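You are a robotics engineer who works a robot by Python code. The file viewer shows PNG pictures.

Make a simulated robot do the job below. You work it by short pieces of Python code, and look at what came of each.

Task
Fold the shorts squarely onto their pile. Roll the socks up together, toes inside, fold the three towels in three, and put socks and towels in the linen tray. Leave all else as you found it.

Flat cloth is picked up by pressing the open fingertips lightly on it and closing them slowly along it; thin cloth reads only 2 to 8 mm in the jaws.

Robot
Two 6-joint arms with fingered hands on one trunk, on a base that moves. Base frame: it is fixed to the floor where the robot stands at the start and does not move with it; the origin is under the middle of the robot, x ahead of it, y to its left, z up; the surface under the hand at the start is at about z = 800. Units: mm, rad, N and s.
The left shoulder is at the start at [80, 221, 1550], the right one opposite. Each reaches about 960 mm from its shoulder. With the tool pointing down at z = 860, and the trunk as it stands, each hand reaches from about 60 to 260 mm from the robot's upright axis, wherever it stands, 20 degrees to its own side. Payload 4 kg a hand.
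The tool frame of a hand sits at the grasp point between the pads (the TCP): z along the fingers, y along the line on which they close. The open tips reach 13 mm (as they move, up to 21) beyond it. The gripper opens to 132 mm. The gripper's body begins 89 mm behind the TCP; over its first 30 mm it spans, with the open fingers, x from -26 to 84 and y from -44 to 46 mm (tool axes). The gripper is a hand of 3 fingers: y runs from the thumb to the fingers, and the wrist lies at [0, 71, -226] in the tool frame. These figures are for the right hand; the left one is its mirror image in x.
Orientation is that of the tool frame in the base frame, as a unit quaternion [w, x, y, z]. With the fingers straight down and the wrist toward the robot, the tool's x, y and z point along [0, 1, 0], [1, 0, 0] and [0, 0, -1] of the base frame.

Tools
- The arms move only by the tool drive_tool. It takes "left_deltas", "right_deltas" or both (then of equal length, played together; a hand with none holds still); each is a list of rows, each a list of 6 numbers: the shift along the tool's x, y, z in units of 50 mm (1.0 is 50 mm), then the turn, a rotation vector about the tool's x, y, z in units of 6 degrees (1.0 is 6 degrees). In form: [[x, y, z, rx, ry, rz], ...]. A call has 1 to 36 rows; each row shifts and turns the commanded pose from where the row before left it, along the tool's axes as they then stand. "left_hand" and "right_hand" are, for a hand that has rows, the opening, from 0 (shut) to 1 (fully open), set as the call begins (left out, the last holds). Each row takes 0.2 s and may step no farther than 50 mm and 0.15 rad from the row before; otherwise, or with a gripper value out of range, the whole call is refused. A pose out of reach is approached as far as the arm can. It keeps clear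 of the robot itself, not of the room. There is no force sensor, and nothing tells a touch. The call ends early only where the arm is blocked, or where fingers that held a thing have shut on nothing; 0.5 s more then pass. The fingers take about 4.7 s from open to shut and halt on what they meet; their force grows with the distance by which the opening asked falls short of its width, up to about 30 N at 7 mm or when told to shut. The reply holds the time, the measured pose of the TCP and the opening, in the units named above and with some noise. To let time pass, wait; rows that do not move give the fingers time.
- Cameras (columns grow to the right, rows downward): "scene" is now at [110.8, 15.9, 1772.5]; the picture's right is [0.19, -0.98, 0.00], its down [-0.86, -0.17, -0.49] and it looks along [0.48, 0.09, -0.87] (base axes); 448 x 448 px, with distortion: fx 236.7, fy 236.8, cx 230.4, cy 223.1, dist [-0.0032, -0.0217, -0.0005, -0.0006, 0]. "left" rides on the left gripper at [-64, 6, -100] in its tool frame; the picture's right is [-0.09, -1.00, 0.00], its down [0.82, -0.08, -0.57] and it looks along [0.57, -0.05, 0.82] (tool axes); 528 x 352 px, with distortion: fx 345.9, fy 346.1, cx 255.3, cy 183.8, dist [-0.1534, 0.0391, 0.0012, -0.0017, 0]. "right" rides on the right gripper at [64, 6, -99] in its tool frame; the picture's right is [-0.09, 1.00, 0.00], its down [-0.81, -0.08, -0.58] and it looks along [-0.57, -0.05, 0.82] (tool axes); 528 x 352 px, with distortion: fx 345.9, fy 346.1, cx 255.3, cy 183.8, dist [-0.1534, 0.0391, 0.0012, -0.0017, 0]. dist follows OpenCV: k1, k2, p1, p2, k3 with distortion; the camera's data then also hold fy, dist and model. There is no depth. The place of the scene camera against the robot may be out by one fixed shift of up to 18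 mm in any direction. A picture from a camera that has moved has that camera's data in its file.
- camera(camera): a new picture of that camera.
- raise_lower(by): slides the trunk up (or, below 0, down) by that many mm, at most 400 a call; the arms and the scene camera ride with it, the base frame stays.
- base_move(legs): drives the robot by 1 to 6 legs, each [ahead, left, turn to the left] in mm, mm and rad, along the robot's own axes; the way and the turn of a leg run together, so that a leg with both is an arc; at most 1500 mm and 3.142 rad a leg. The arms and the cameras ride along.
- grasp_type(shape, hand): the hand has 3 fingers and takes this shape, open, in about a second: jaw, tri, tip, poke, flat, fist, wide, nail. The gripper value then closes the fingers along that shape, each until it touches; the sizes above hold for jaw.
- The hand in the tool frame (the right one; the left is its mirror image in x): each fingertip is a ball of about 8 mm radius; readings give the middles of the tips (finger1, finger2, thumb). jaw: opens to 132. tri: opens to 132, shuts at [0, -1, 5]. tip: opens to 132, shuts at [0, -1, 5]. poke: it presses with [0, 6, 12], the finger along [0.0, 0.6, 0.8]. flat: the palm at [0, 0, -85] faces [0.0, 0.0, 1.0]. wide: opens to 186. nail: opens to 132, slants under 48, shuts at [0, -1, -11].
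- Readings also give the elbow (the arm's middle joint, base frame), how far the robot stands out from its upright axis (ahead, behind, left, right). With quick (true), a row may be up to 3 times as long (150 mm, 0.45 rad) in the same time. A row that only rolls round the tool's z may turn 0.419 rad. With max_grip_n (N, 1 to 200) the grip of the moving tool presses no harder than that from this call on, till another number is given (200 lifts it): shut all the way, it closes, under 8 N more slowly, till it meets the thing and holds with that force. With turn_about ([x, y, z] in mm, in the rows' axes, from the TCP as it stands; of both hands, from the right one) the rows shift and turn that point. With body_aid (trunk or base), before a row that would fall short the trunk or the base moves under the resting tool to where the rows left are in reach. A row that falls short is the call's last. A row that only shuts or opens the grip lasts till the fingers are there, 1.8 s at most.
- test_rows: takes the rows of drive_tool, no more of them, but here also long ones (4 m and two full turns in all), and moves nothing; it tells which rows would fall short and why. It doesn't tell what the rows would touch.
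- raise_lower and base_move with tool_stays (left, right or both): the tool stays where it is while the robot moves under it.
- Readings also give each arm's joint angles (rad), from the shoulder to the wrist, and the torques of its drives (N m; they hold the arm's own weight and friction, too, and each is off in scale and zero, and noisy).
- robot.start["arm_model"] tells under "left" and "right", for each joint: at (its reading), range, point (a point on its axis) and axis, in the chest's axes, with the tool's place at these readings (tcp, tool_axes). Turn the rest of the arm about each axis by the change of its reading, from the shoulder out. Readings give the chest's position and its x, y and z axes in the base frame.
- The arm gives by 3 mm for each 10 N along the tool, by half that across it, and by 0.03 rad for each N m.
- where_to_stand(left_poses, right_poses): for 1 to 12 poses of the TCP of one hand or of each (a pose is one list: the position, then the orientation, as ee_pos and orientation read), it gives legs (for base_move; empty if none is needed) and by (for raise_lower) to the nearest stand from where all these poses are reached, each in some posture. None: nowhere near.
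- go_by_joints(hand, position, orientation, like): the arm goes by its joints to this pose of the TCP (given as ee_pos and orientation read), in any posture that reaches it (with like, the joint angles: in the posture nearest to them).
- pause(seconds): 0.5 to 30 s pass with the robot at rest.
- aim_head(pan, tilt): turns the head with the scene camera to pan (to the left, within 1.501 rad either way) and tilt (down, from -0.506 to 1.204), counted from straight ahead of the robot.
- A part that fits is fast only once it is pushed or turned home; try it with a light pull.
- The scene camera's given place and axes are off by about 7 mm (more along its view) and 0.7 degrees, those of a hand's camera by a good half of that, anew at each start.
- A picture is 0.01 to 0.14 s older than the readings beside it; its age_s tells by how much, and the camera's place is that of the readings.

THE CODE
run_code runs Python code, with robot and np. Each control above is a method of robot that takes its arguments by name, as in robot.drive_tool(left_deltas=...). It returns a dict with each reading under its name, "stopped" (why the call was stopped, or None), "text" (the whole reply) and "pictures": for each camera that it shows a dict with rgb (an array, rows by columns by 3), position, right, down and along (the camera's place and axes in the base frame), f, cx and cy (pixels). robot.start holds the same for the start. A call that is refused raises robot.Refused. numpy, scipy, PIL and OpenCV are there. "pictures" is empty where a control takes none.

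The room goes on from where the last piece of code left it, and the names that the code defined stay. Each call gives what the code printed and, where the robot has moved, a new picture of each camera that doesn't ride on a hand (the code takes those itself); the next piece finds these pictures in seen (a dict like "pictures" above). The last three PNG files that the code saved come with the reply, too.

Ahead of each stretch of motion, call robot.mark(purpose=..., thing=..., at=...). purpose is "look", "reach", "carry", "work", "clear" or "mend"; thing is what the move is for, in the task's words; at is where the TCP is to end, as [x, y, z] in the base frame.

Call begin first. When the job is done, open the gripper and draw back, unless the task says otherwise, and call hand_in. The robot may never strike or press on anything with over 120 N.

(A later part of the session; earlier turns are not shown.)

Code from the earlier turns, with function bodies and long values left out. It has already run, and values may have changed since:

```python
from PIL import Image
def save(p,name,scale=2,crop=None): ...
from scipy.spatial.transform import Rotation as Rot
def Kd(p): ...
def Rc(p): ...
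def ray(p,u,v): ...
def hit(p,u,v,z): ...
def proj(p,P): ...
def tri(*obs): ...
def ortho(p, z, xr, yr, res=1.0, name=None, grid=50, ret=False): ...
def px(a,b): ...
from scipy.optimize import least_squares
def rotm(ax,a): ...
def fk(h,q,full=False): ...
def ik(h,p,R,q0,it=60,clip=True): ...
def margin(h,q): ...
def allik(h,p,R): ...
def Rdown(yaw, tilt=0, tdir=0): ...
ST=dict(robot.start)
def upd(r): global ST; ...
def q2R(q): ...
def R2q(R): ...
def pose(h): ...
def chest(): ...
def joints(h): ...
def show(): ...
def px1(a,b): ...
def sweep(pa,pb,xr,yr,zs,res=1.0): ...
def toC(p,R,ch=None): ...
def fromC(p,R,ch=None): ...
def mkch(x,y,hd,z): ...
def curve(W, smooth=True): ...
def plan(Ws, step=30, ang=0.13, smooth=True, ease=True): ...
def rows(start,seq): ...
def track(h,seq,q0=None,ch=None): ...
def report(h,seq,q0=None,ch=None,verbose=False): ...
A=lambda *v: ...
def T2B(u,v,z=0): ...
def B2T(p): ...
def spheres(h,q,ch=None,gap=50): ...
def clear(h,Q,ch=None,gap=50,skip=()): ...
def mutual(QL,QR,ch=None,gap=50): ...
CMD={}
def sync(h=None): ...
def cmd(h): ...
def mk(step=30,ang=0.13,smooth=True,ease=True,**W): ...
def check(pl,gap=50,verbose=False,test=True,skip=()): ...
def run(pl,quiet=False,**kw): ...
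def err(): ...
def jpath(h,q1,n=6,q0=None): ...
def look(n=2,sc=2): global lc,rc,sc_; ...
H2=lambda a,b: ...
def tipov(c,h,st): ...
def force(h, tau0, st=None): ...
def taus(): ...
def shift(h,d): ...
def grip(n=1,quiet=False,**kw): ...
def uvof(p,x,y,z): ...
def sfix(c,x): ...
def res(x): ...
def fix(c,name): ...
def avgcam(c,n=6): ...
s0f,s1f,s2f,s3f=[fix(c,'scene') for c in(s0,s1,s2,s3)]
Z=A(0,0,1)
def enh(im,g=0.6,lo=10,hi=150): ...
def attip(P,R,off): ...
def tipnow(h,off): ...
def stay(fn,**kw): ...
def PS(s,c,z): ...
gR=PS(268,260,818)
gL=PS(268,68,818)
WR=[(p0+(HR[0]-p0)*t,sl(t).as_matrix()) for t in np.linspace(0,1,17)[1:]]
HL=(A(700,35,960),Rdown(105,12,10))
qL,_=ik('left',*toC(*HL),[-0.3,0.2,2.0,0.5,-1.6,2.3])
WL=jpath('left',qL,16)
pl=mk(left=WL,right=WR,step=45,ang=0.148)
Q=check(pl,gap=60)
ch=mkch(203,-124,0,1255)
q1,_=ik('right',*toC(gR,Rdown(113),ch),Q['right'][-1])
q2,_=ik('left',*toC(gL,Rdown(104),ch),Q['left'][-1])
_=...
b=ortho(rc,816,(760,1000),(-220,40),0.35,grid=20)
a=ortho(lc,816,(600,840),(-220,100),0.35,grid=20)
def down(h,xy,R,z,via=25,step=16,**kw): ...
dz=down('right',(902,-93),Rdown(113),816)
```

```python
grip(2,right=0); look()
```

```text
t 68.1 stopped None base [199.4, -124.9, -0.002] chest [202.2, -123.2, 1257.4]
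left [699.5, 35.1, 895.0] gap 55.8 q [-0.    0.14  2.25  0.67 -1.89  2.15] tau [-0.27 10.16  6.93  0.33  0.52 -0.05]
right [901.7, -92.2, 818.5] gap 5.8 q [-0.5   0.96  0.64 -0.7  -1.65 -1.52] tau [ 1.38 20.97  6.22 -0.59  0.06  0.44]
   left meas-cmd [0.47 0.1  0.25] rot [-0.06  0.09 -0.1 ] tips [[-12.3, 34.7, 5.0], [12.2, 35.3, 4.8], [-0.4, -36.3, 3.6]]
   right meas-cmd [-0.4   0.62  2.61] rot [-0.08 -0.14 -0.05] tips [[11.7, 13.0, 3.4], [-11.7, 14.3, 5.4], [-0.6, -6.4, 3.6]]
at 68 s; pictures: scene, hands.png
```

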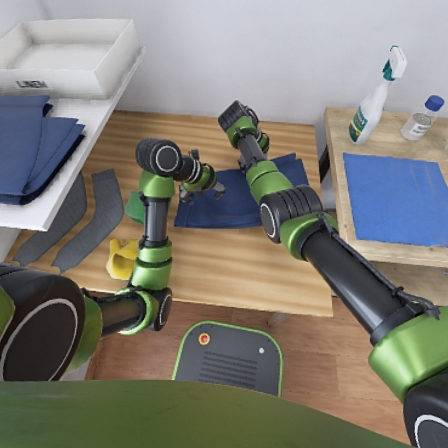

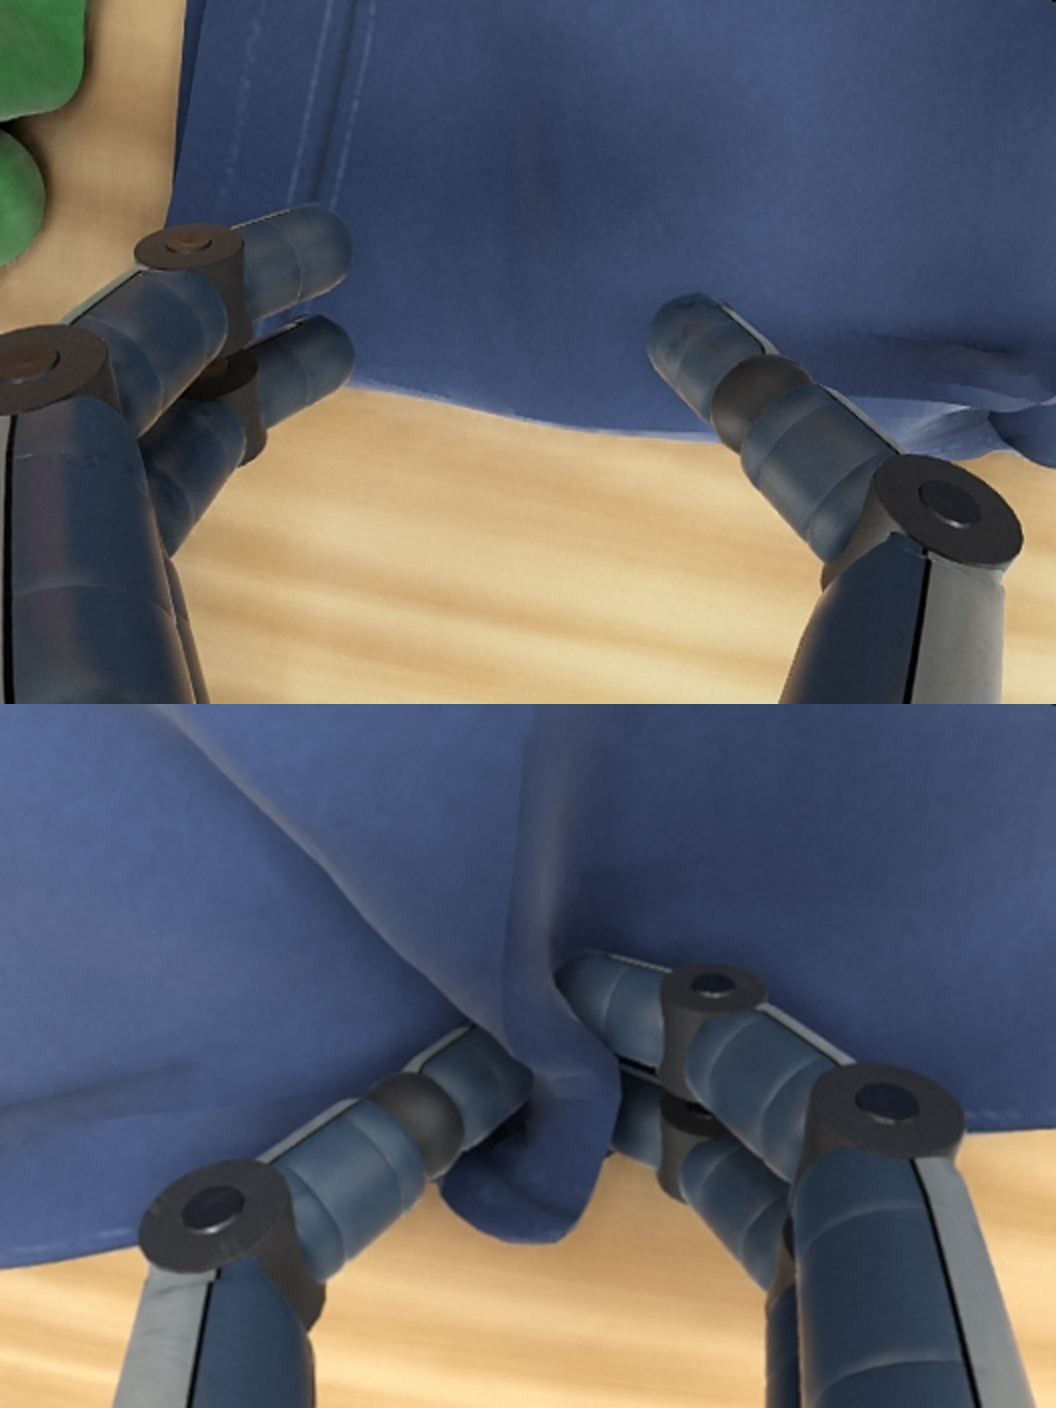

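```python
pR=cmd('right')[0]
WR=[(pR+22*Z,Rdown(113,22,105)),(pR+28*Z,Rdown(113,45,105)),(pR+28*Z,Rdown(113,45,105))]
WL=[(A(705,0,890),Rdown(105,9,10)),(A(718,-95,875),Rdown(104,3,10)),(A(725,-128,852),Rdown(103))]
pl=mk(left=WL,right=WR,step=35); Q=check(pl,gap=40)
robot.mark(purpose='reach',thing='shorts',at=[725,-128,818])
run(pl); look()
_=ortho(lc,816,(640,800),(-240,-20),0.25,'o.png',grid=20)
```

```text
left n 9 maxerr 0.0001 minmargin 0.12@0 maxdq 0.08 q_end [-0.34  0.32  1.86  0.58 -1.72  2.37]
  clear left {'table/tip': (37, 'tip', 8), 'table': (30, 'elbow', 1), 'towels': (11, 'elbow', 1)}
right n 9 maxerr 0.0002 minmargin 0.34@2 maxdq 0.12 q_end [-0.22  0.89  0.81  0.1  -1.6  -1.71]
  clear right {'table/tip': (4, 'tip', 0), 'table': (27, 'hand5', 8)}
  mutual (38, 'hand6', 'fore', 8)
  test: every row is in reach
left fingertips at the last pose, as now bent (base frame): [[729.0, -91.0, 847.0], [706.0, -95.0, 847.0], [734.0, -163.0, 849.0]]
right fingertips at the last pose, as now bent (base frame): [[886.0, -86.0, 849.0], [908.0, -76.0, 851.0], [903.0, -94.0, 837.0]]
t 71.2 stopped None base [199.4, -124.9, -0.002] chest [203.5, -124.3, 1257.3]
left [725.2, -127.7, 852.3] gap 55.8 q [-0.35  0.31  1.87  0.58 -1.73  2.37] tau [ 0.09 14.12  7.7   0.38  0.4  -0.05]
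right [901.9, -92.4, 843.6] gap 6.1 q [-0.23  0.87  0.85  0.09 -1.62 -1.7 ] tau [ 0.13 25.77  8.2   0.27  0.19  0.55]
   left meas-cmd [0.2 0.3 0.3] rot [-0.11 -0.01 -0.26] tips [[-12.3, 34.7, 5.0], [12.2, 35.3, 4.8], [-0.4, -36.3, 3.6]]
   right meas-cmd [-0.2   0.42 -0.29] rot [-0.1  -0.16 -0.09] tips [[11.9, 13.4, 4.9], [-11.8, 14.6, 6.2], [0.4, -3.2, 1.5]]
at 71 s; pictures: scene, hands.png, o.png
```

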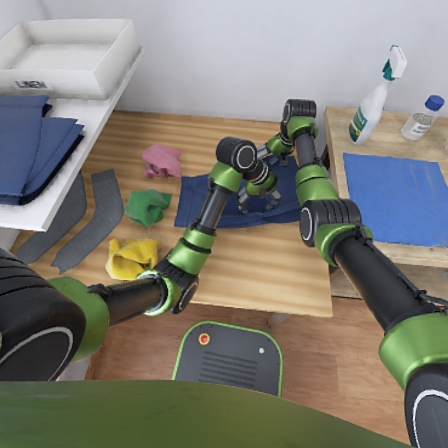

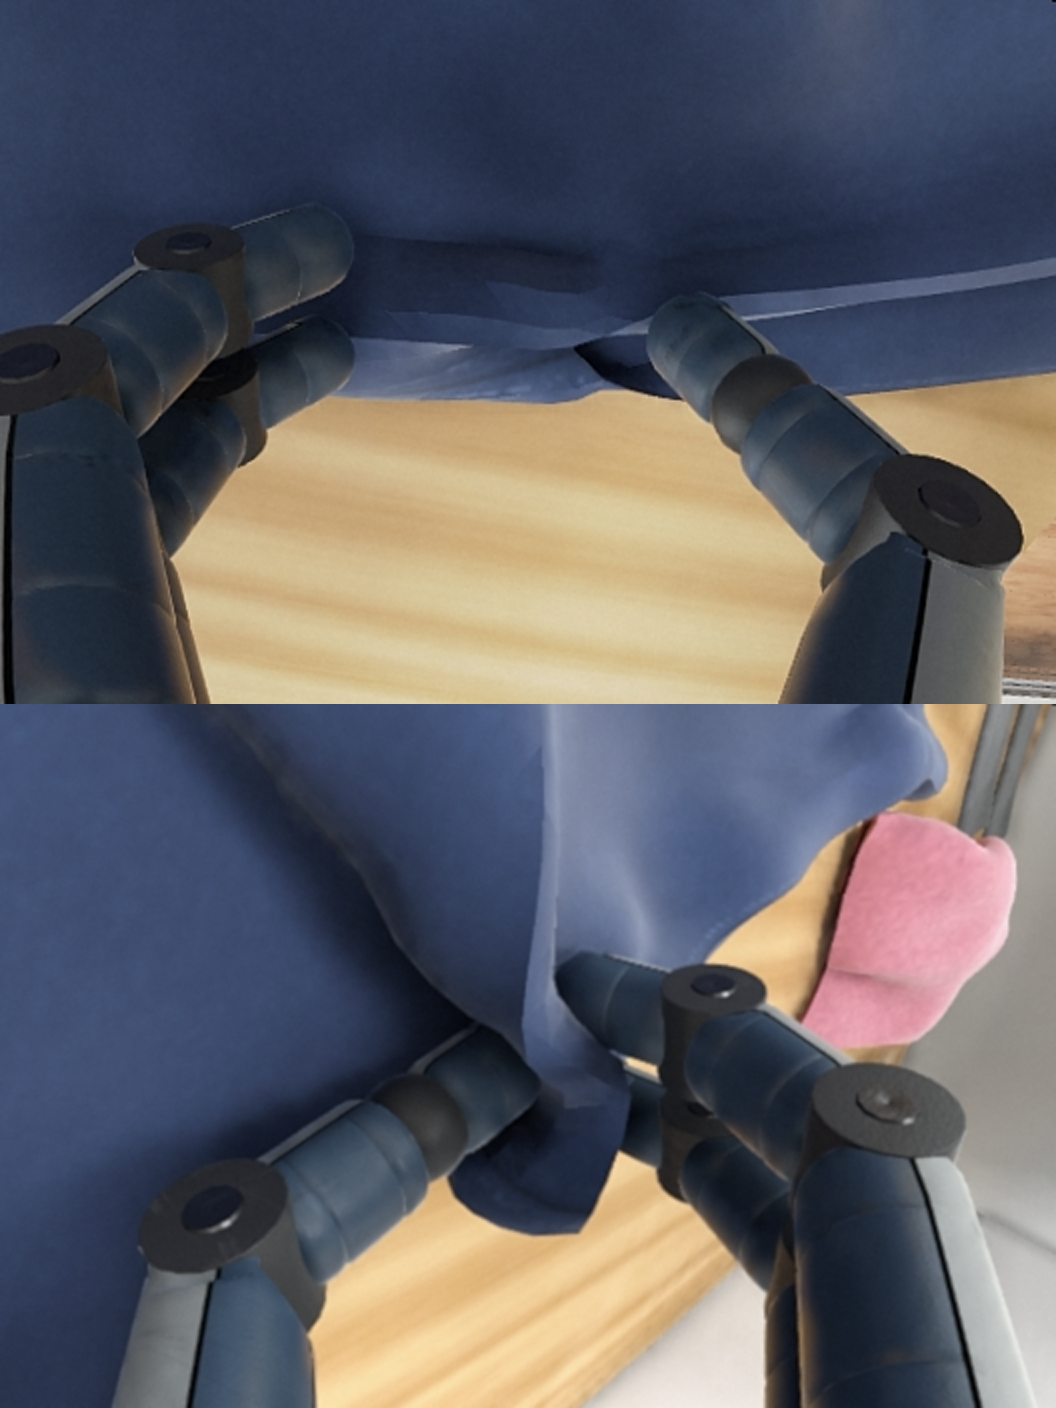

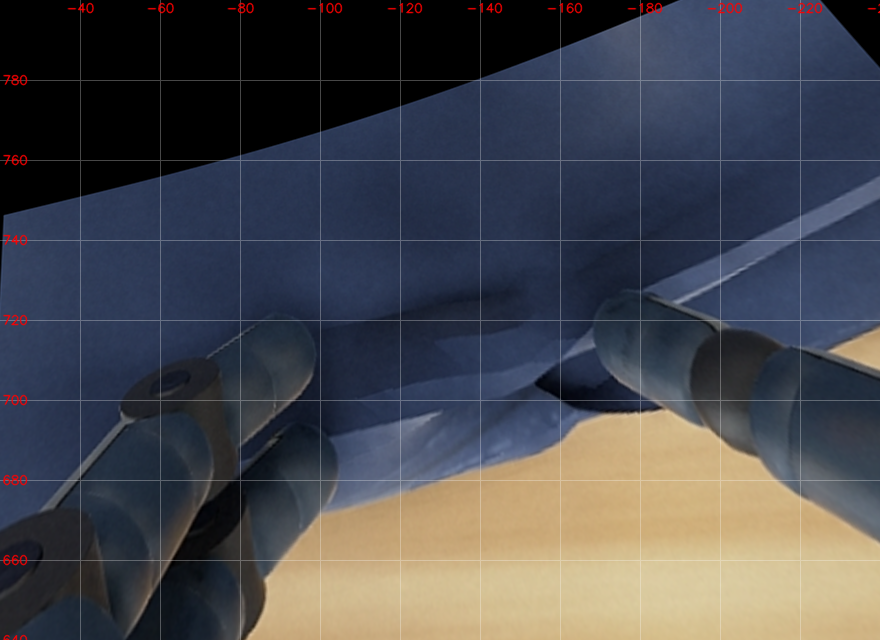

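```python
dz=down('left',(723,-130),Rdown(103),816,via=15)
if dz<1.8: run(mk(left=[shift('left',(0,0,-(2.5-dz)))]))
if dz>4.5: run(mk(left=[shift('left',(0,0,dz-3))]))
grip(2,left=0); look()
```

```text
left at [ 723.3 -129.8  817.9] dz 1.9
t 75.6 stopped None base [199.4, -124.9, -0.002] chest [203.3, -124.5, 1257.3]
left [724.1, -130.3, 818.0] gap 10.9 q [-0.35  0.27  1.82  0.57 -1.65  2.33] tau [-0.3  10.89  6.43  0.23  0.02  0.06]
right [901.9, -92.5, 843.6] gap 6.1 q [-0.23  0.87  0.85  0.09 -1.62 -1.7 ] tau [ 0.28 24.39  8.58  0.23 -0.04  0.49]
   left meas-cmd [ 0.89 -0.09  2.2 ] rot [-0.11 -0.14 -0.25] tips [[-12.2, 14.6, 3.7], [11.9, 14.0, 3.9], [-0.3, -5.6, 0.5]]
   right meas-cmd [-0.08  0.55 -0.44] rot [-0.11 -0.14 -0.09] tips [[11.9, 13.4, 4.9], [-11.8, 14.6, 6.2], [0.4, -3.2, 1.5]]
at 76 s; pictures: scene, hands.png
```

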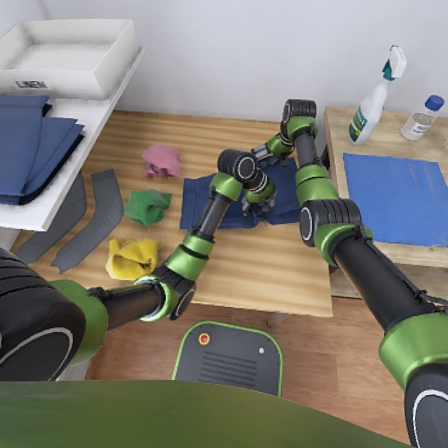

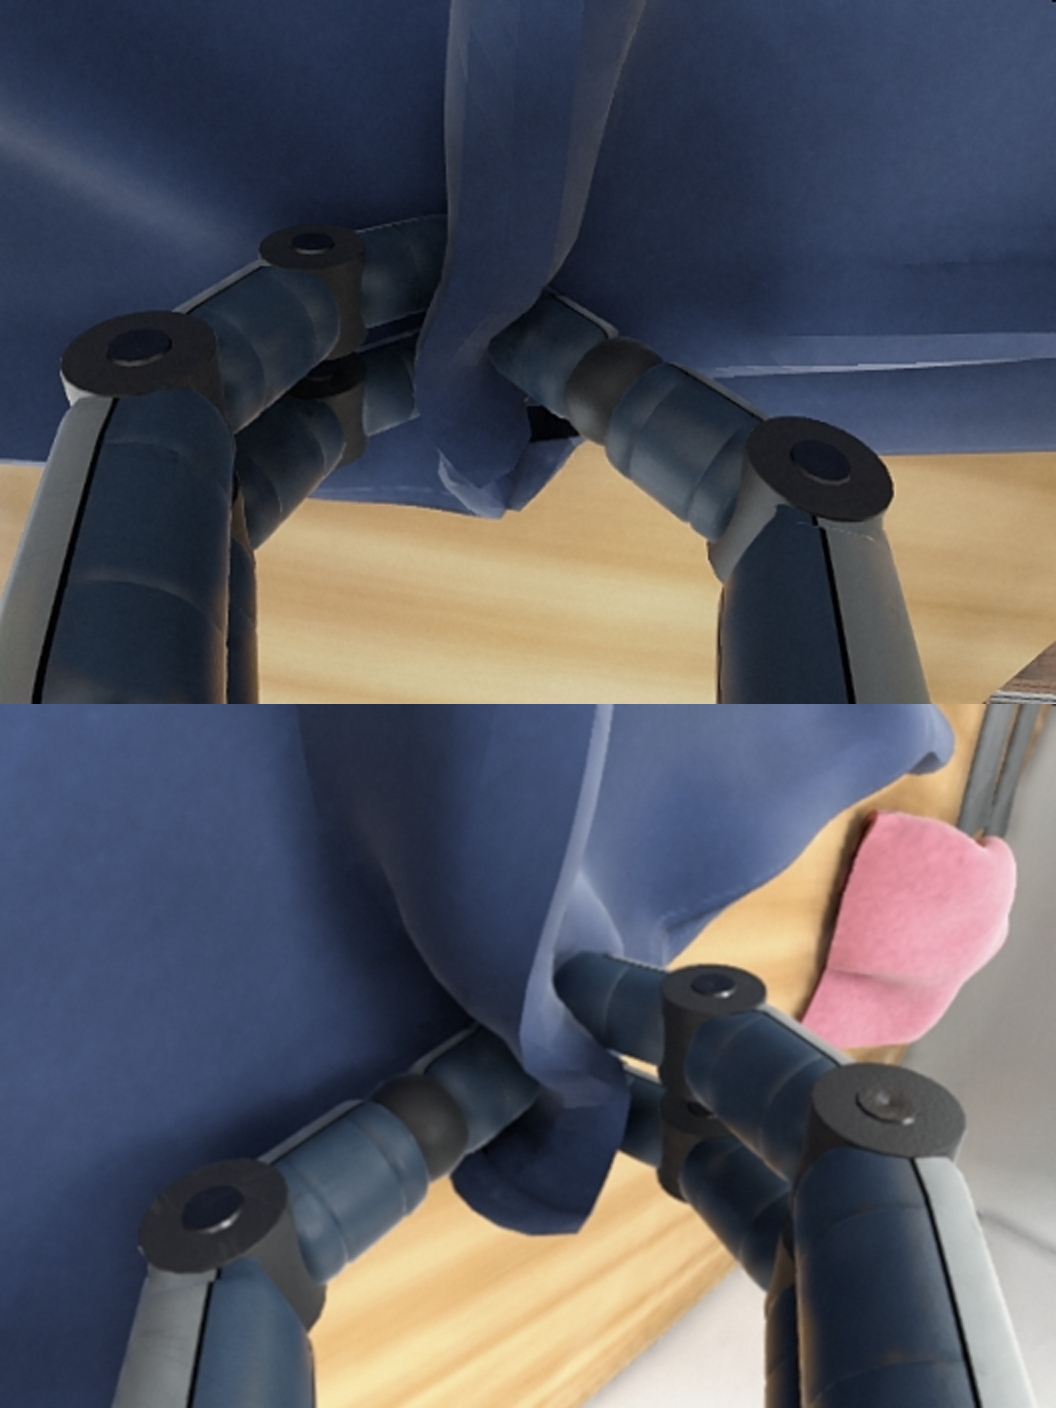

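```python
robot.mark(purpose='carry',thing='shorts',at=[724,-130,1135])
upd(robot.raise_lower(by=318)); show(); err(); look()
save(sc_,'s.png',5,(130,130,370,330))
def pair(C,phi,tl,tr,dz=0,D=184):
    u=A(np.cos(np.radians(phi)),np.sin(np.radians(phi)),0); C=A(*C)
    return (C-u*D/2-dz/2*Z,Rdown(phi+91,tl,phi+90)),(C+u*D/2+dz/2*Z,Rdown(phi+101,tr,phi+90))
K=[pair((815,-115,1185),-12,8,45,14),pair((820,-95,1260),-38,35,52,4),pair((840,-40,1360),-65,62,68),pair((880,30,1475),-90,82,82)]
pl=mk(left=[k[0] for k in K],right=[k[1] for k in K],step=30,ang=0.11); Q=check(pl,gap=6)
```

```text
t 80.2 stopped None base [199.4, -124.9, -0.002] chest [205.2, -124.2, 1574.6]
left [724.4, -129.3, 1133.8] gap 10.5 q [-0.35  0.27  1.83  0.57 -1.65  2.33] tau [-0.97 13.78  8.33  0.45  0.42  0.1 ]
right [902.2, -92.5, 1160.6] gap 6.1 q [-0.23  0.86  0.86  0.09 -1.63 -1.7 ] tau [ 0.42 25.3   9.19  0.44  0.02  0.55]
   left meas-cmd [-0.4   0.64  1.07] rot [-0.1  -0.18 -0.14] tips [[-12.2, 14.6, 3.7], [11.5, 13.0, 3.6], [-0.3, -5.6, 0.5]]
   right meas-cmd [-1.39  0.26 -0.24] rot [-0.1  -0.18 -0.09] tips [[11.9, 13.4, 4.9], [-11.8, 14.6, 6.2], [-0.2, -4.4, 2.5]]
left n 23 maxerr 0.6248 minmargin 0.00@4 maxdq 0.17 q_end [ 0.07  0.54  2.23  0.07 -2.01 -0.01]
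  clear left {}
right n 23 maxerr 0.0000 minmargin 0.03@11 maxdq 0.12 q_end [-0.66  0.69  1.87 -0.58 -1.94  0.17]
  clear right {}
  mutual (15, 'hand7', 'hand7', 22)
  test: left hand would fall short: row 5, 6, 7, 8, 9, 10, 11, 12, 13, 14, 15, 16, 17 (row 5: joint 5 at its end (1 is at the shoulder); short by 7.0 mm and 0.052 rad; no clear posture reaches the last pose from here; it does with the base -71.0 mm ahead and 71.0 to the left; it does with the tool turned by [0.035, -0.175, 0.192] rad about the base axes; with body_aid the robot looks for a place from which the rows are in reach)
right hand would fall short: row 16, 17 (row 16: the arm would meet the other arm; short by 4.0 mm and 0.017 rad; another posture of the arm reaches the last pose; with body_aid the robot looks for a place from which the rows are in reach)
left fingertips at the last pose, a
at 83 s; pictures: scene, hands.png, s.png
```

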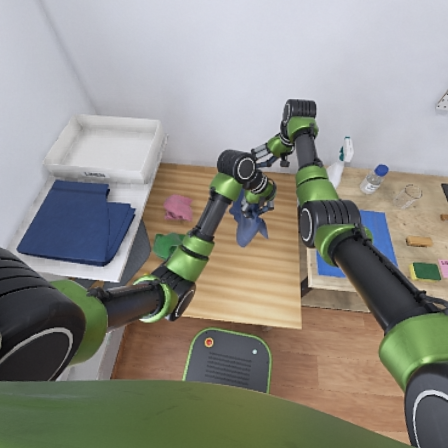

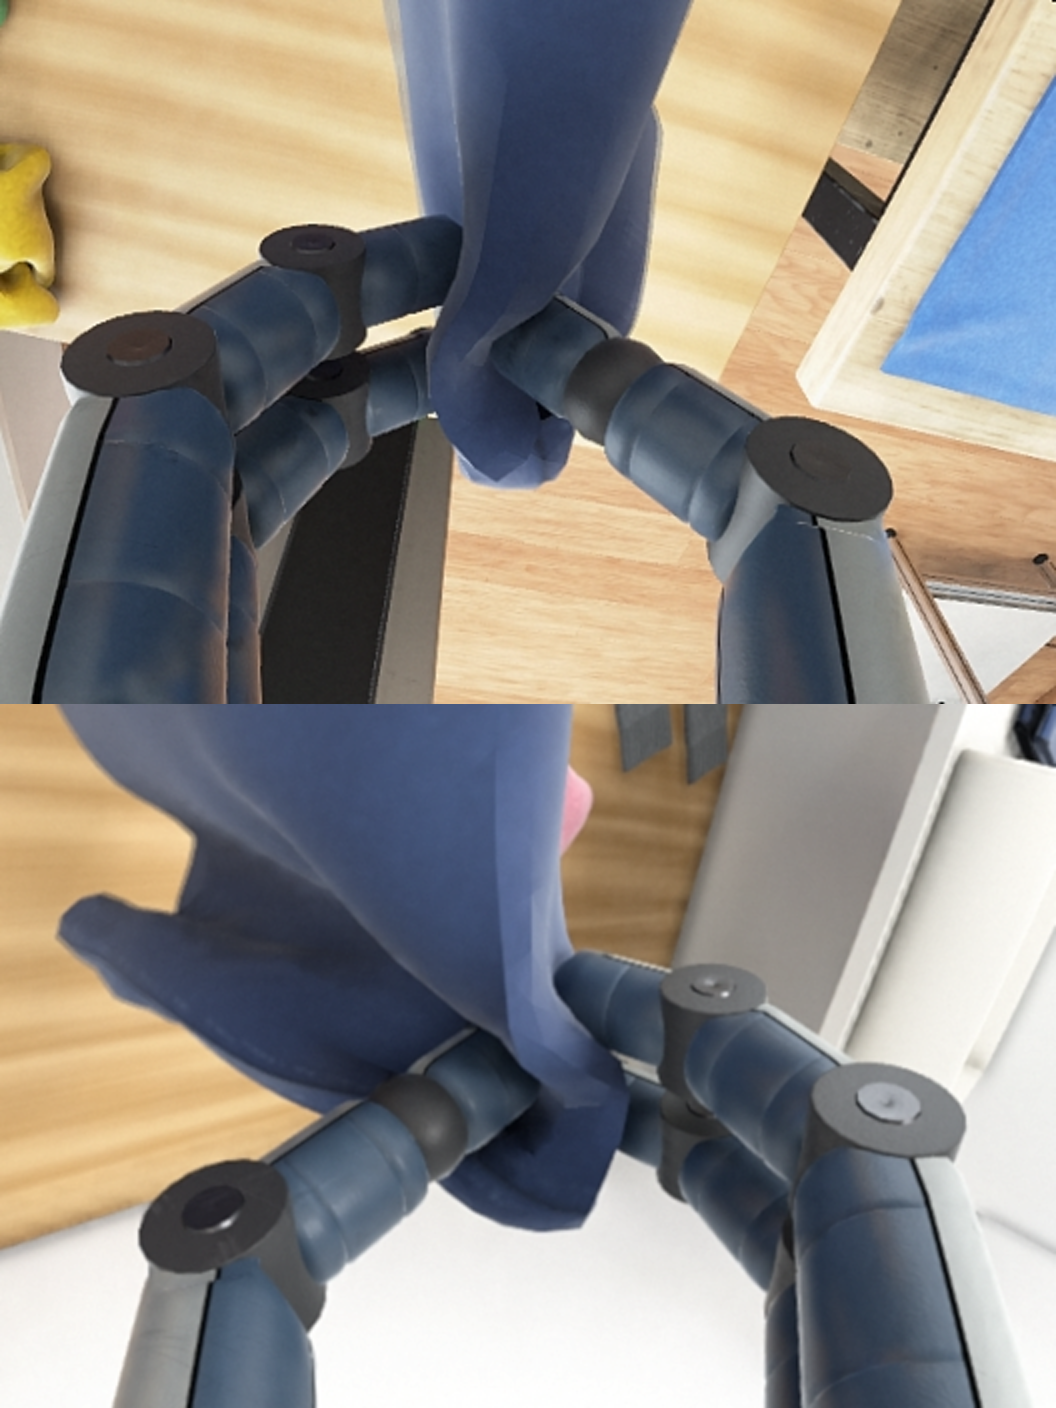

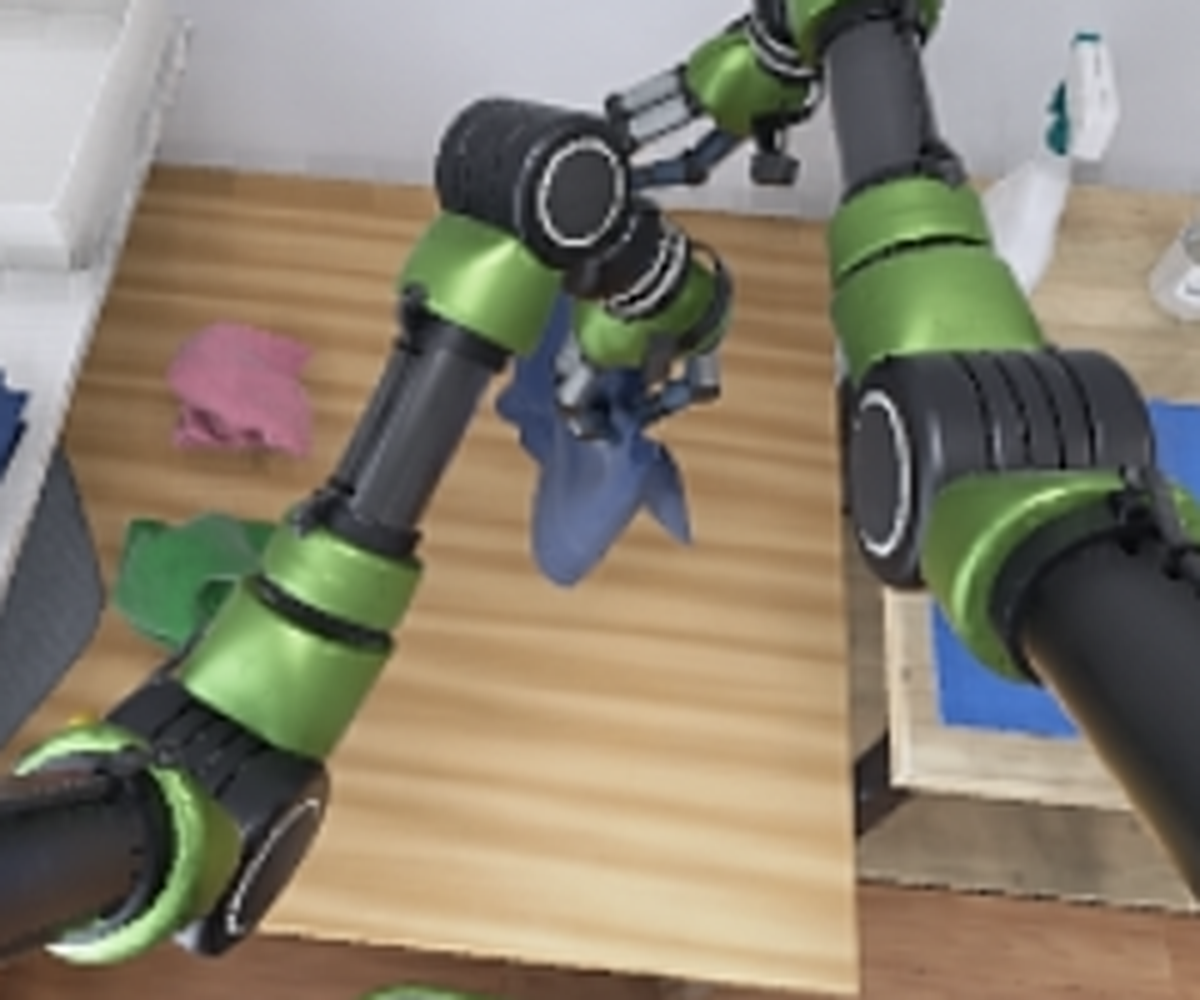

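```python
def mutd(a,c,ch=None,gap=6):
    SL=spheres('left',a,ch,gap);SR=spheres('right',c,ch,gap)
    P1=np.array([s[0] for s in SL]);r1=np.array([s[1] for s in SL]);P2=np.array([s[0] for s in SR]);r2=np.array([s[1] for s in SR])
    return (np.linalg.norm(P1[:,None]-P2[None],axis=2)-r1[:,None]-r2[None]).min()
def pair2(v,phi):
    L,R=pair(v[:3],phi,v[3],v[4],0,186)
    return (L[0],Rot.from_rotvec(np.radians(v[5:8])).as_matrix()@L[1]),(R[0],Rot.from_rotvec(np.radians(v[8:11])).as_matrix()@R[1])
qa,qb=joints('left'),joints('right'); K=[]; 
for phi,nom in ((-12,[835,-110,1160,8,45]),(-38,[860,-90,1200,35,50]),(-64,[890,-45,1300,62,66]),(-90,[930,10,1450,84,84])):
    nom=np.r_[nom,np.zeros(6)]; w=np.r_[60,60,40,20,20,[8]*6]
    def rs(v):
        L,R=pair2(v,phi); a,ea=ik('left',*toC(*L),qa,clip=False); b,eb=ik('right',*toC(*R),qb,clip=False)
        return np.r_[(v-nom)/w,40*max(0,0.16-margin('left',a)),40*max(0,0.16-margin('right',b)),0.3*max(0,38-mutd(a,b)),200*ea,200*eb]
    o=least_squares(rs,nom+0.1,diff_step=None,x_scale=w,jac=lambda v:np.stack([(rs(v+np.eye(11)[i]*w[i]*0.05)-rs(v))/(w[i]*0.05) for i in range(11)],1),max_nfev=20)
    L,R=pair2(o.x,phi); qa,_=ik('left',*toC(*L),qa); qb,_=ik('right',*toC(*R),qb); K.append((L,R)); print(phi,o.x.round(),qa,qb,mutd(qa,qb))
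pl=mk(left=[k[0] for k in K],right=[k[1] for k in K],step=30,ang=0.10); Q=check(pl,gap=6)
print([round(np.linalg.norm(a[0]-b[0])) for a,b in zip(pl['left'],pl['right'])])
```

```text
-12 [ 846. -130. 1147.    2.   45.   -1.   -2.    2.    0.    0.    0.] [-0.28  0.38  1.69  0.7  -1.85  1.96] [-0.15  0.75  1.02  0.05 -1.62 -1.35] 67.41942914296564
-38 [ 901. -107. 1166.   46.   56.   -4.   -9.    0.    1.   -0.    2.] [-0.46  0.38  1.67 -0.12 -1.85  1.35] [-0.12  0.65  1.17  0.14 -1.53 -0.94] 37.709288573966845
-64 [ 901.  -45. 1291.   69.   76.   -3.   -3.   -4.    1.   -1.    5.] [-0.28  0.29  2.04 -0.27 -1.85  0.57] [-0.26  0.43  1.74  0.06 -1.5  -0.37] 37.59484621574643
-90 [ 936.   10. 1446.   83.   93.   -2.    0.   -4.   -1.   -2.    4.] [ 0.06  0.55  2.04  0.12 -1.85 -0.02] [-0.56  0.57  1.8  -0.53 -1.52  0.18] 37.72983058048318
left n 27 maxerr 0.0000 minmargin 0.09@9 maxdq 0.14 q_end [ 0.06  0.55  2.04  0.12 -1.85 -0.02]
  clear left {}
right n 27 maxerr 0.0000 minmargin 0.39@3 maxdq 0.11 q_end [-0.56  0.57  1.8  -0.53 -1.52  0.18]
  clear right {}
  mutual (38, 'hand7', 'hand7', 26)
  test: every row is in reach
left fingertips at the last pose, as now bent (base frame): [[940.0, 92.0, 1461.0], [942.0, 116.0, 1459.0], [935.0, 103.0, 1442.0]]
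right fingertips at the last pose, as now bent (base frame): [[937.0, -68.0, 1458.0], [939.0, -90.0, 1465.0], [937.0, -83.0, 1443.0]]
[185, 184, 185, 185, 186, 186, 186, 185, 185, 184, 184, 185, 185, 186, 187, 186, 186, 185, 185, 186, 187, 187, 186, 186, 186, 186, 186]
at 83 s; pictures: scene
```

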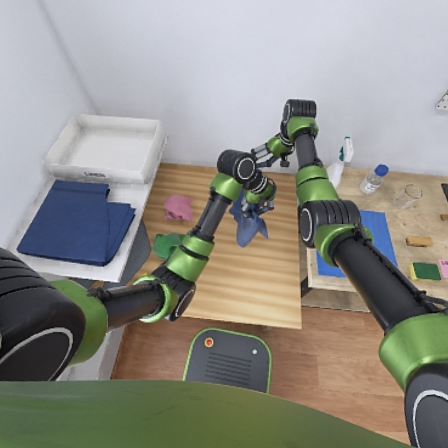

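```python
robot.mark(purpose='carry',thing='shorts',at=list(K[-1][0][0]))
run(pl); look()
a=ortho(s0f,0,(-100,700),(0,900),1.5,grid=100); b=ortho(s1f,0,(-100,700),(0,900),1.5,grid=100)
Image.fromarray(np.hstack([a,b])).save('o.png')
save(sc_,'s.png',5,(90,20,330,260))
```

```text
t 88.6 stopped None base [199.4, -124.9, -0.002] chest [204.6, -122.9, 1574.6]
left [935.9, 105.1, 1446.5] gap 10.2 q [ 0.07  0.55  2.05  0.13 -1.85 -0.02] tau [ 1.33 18.01  6.83 -0.19  1.31  0.09]
right [934.6, -80.4, 1447.6] gap 5.8 q [-0.56  0.56  1.82 -0.54 -1.52  0.17] tau [ 1.54 21.35  7.74 -0.93  0.97  0.72]
   left meas-cmd [-0.58  2.21  0.24] rot [-0.21 -0.01  0.  ] tips [[-11.9, 14.5, 5.2], [11.5, 13.0, 3.6], [-0.7, -3.8, 1.1]]
   right meas-cmd [-1.88  2.71  1.34] rot [-0.16 -0.21  0.15] tips [[12.5, 13.1, 3.8], [-12.3, 13.9, 5.8], [0.5, -3.9, 2.1]]
at 90 s; pictures: scene, hands.png, o.png, s.png
```

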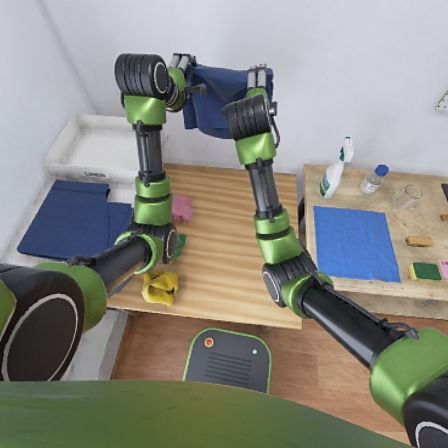

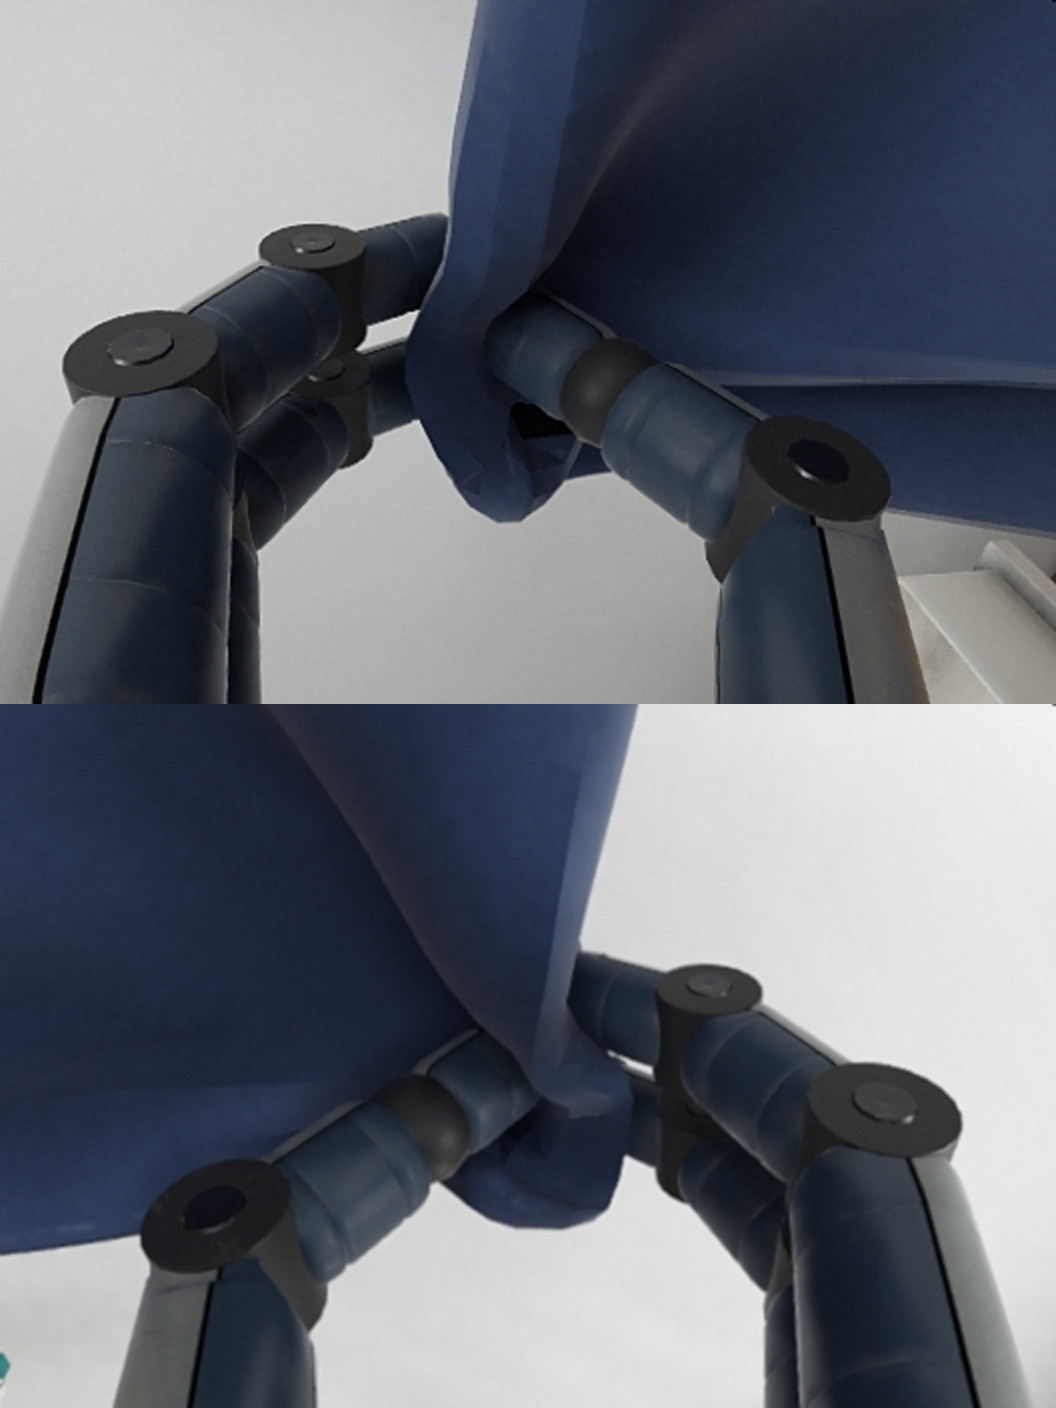

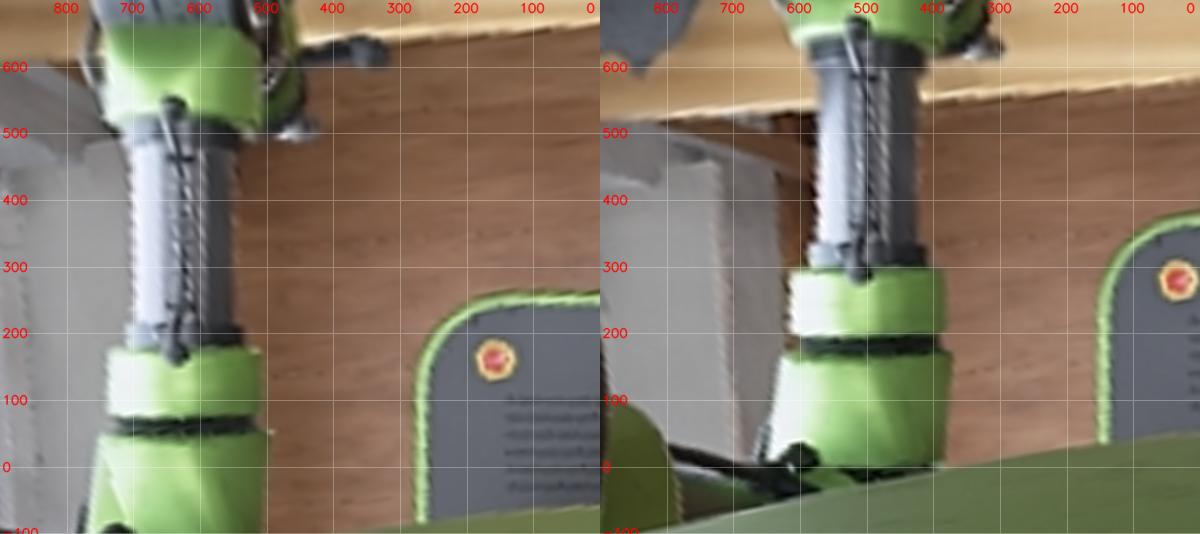

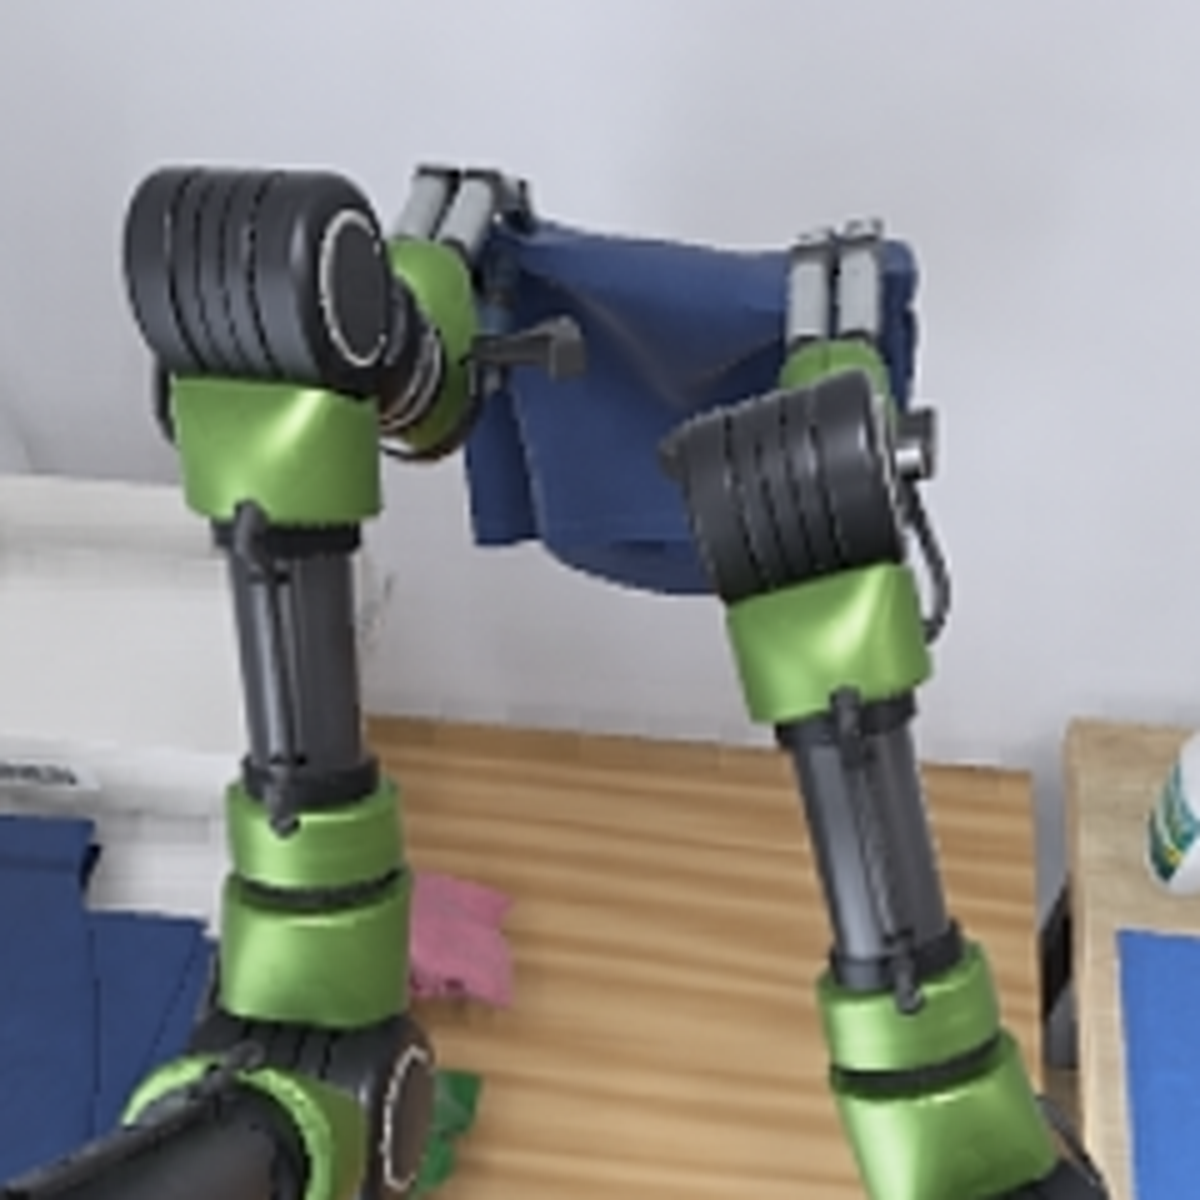

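```python
def base_to(*T,**kw):
    x,y,h=ST['robot x, y, heading']; legs=[]
    for X,Y,Hd in T:
        Hd=np.radians(Hd); dh=Hd-h; d=A(X-x,Y-y,0)
        # arc: chord is along mean heading
        v=rotm([0,0,1],-(h+dh/2))@d; k=(dh/2)/np.sin(dh/2) if abs(dh)>1e-4 else 1
        legs.append([float(v[0]*k),float(v[1]*k),float(dh)]); x,y,h=X,Y,Hd
    r=upd(robot.base_move(legs=legs,**kw))
    if r['stopped']: print(r['text'][:400])
    for hh in CMD:
        if kw.get('tool_stays') in(hh,'both'): sync(hh)
    return r
robot.mark(purpose='carry',thing='shorts',at=[676,500,1446])
base_to((-35,-35,0),(-45,222,3.8)); show(); err(); look()
save(sc_,'s.png',5,(90,20,330,260))
```

```text
t 94.4 stopped None base [-54.3, 227.2, 0.066] chest [-47.3, 225.9, 1574.6]
left [666.1, 504.8, 1446.9] gap 10.2 q [ 0.06  0.55  2.05  0.13 -1.85 -0.02] tau [ 1.48 18.54  6.82 -0.21  1.29  0.09]
right [677.7, 319.7, 1447.4] gap 5.8 q [-0.56  0.56  1.81 -0.54 -1.53  0.18] tau [ 0.99 20.9   7.89 -0.94  0.88  0.78]
   left meas-cmd [-0.62  1.66  0.41] rot [-0.24 -0.15 -0.16] tips [[-11.9, 14.5, 5.2], [11.5, 13.0, 3.6], [0.3, -3.6, 0.2]]
   right meas-cmd [-2.21  2.1   1.1 ] rot [-0.03 -0.18 -0.33] tips [[12.5, 13.1, 3.8], [-12.3, 13.9, 5.8], [0.5, -3.9, 2.1]]
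at 97 s; pictures: scene, hands.png, s.png
```

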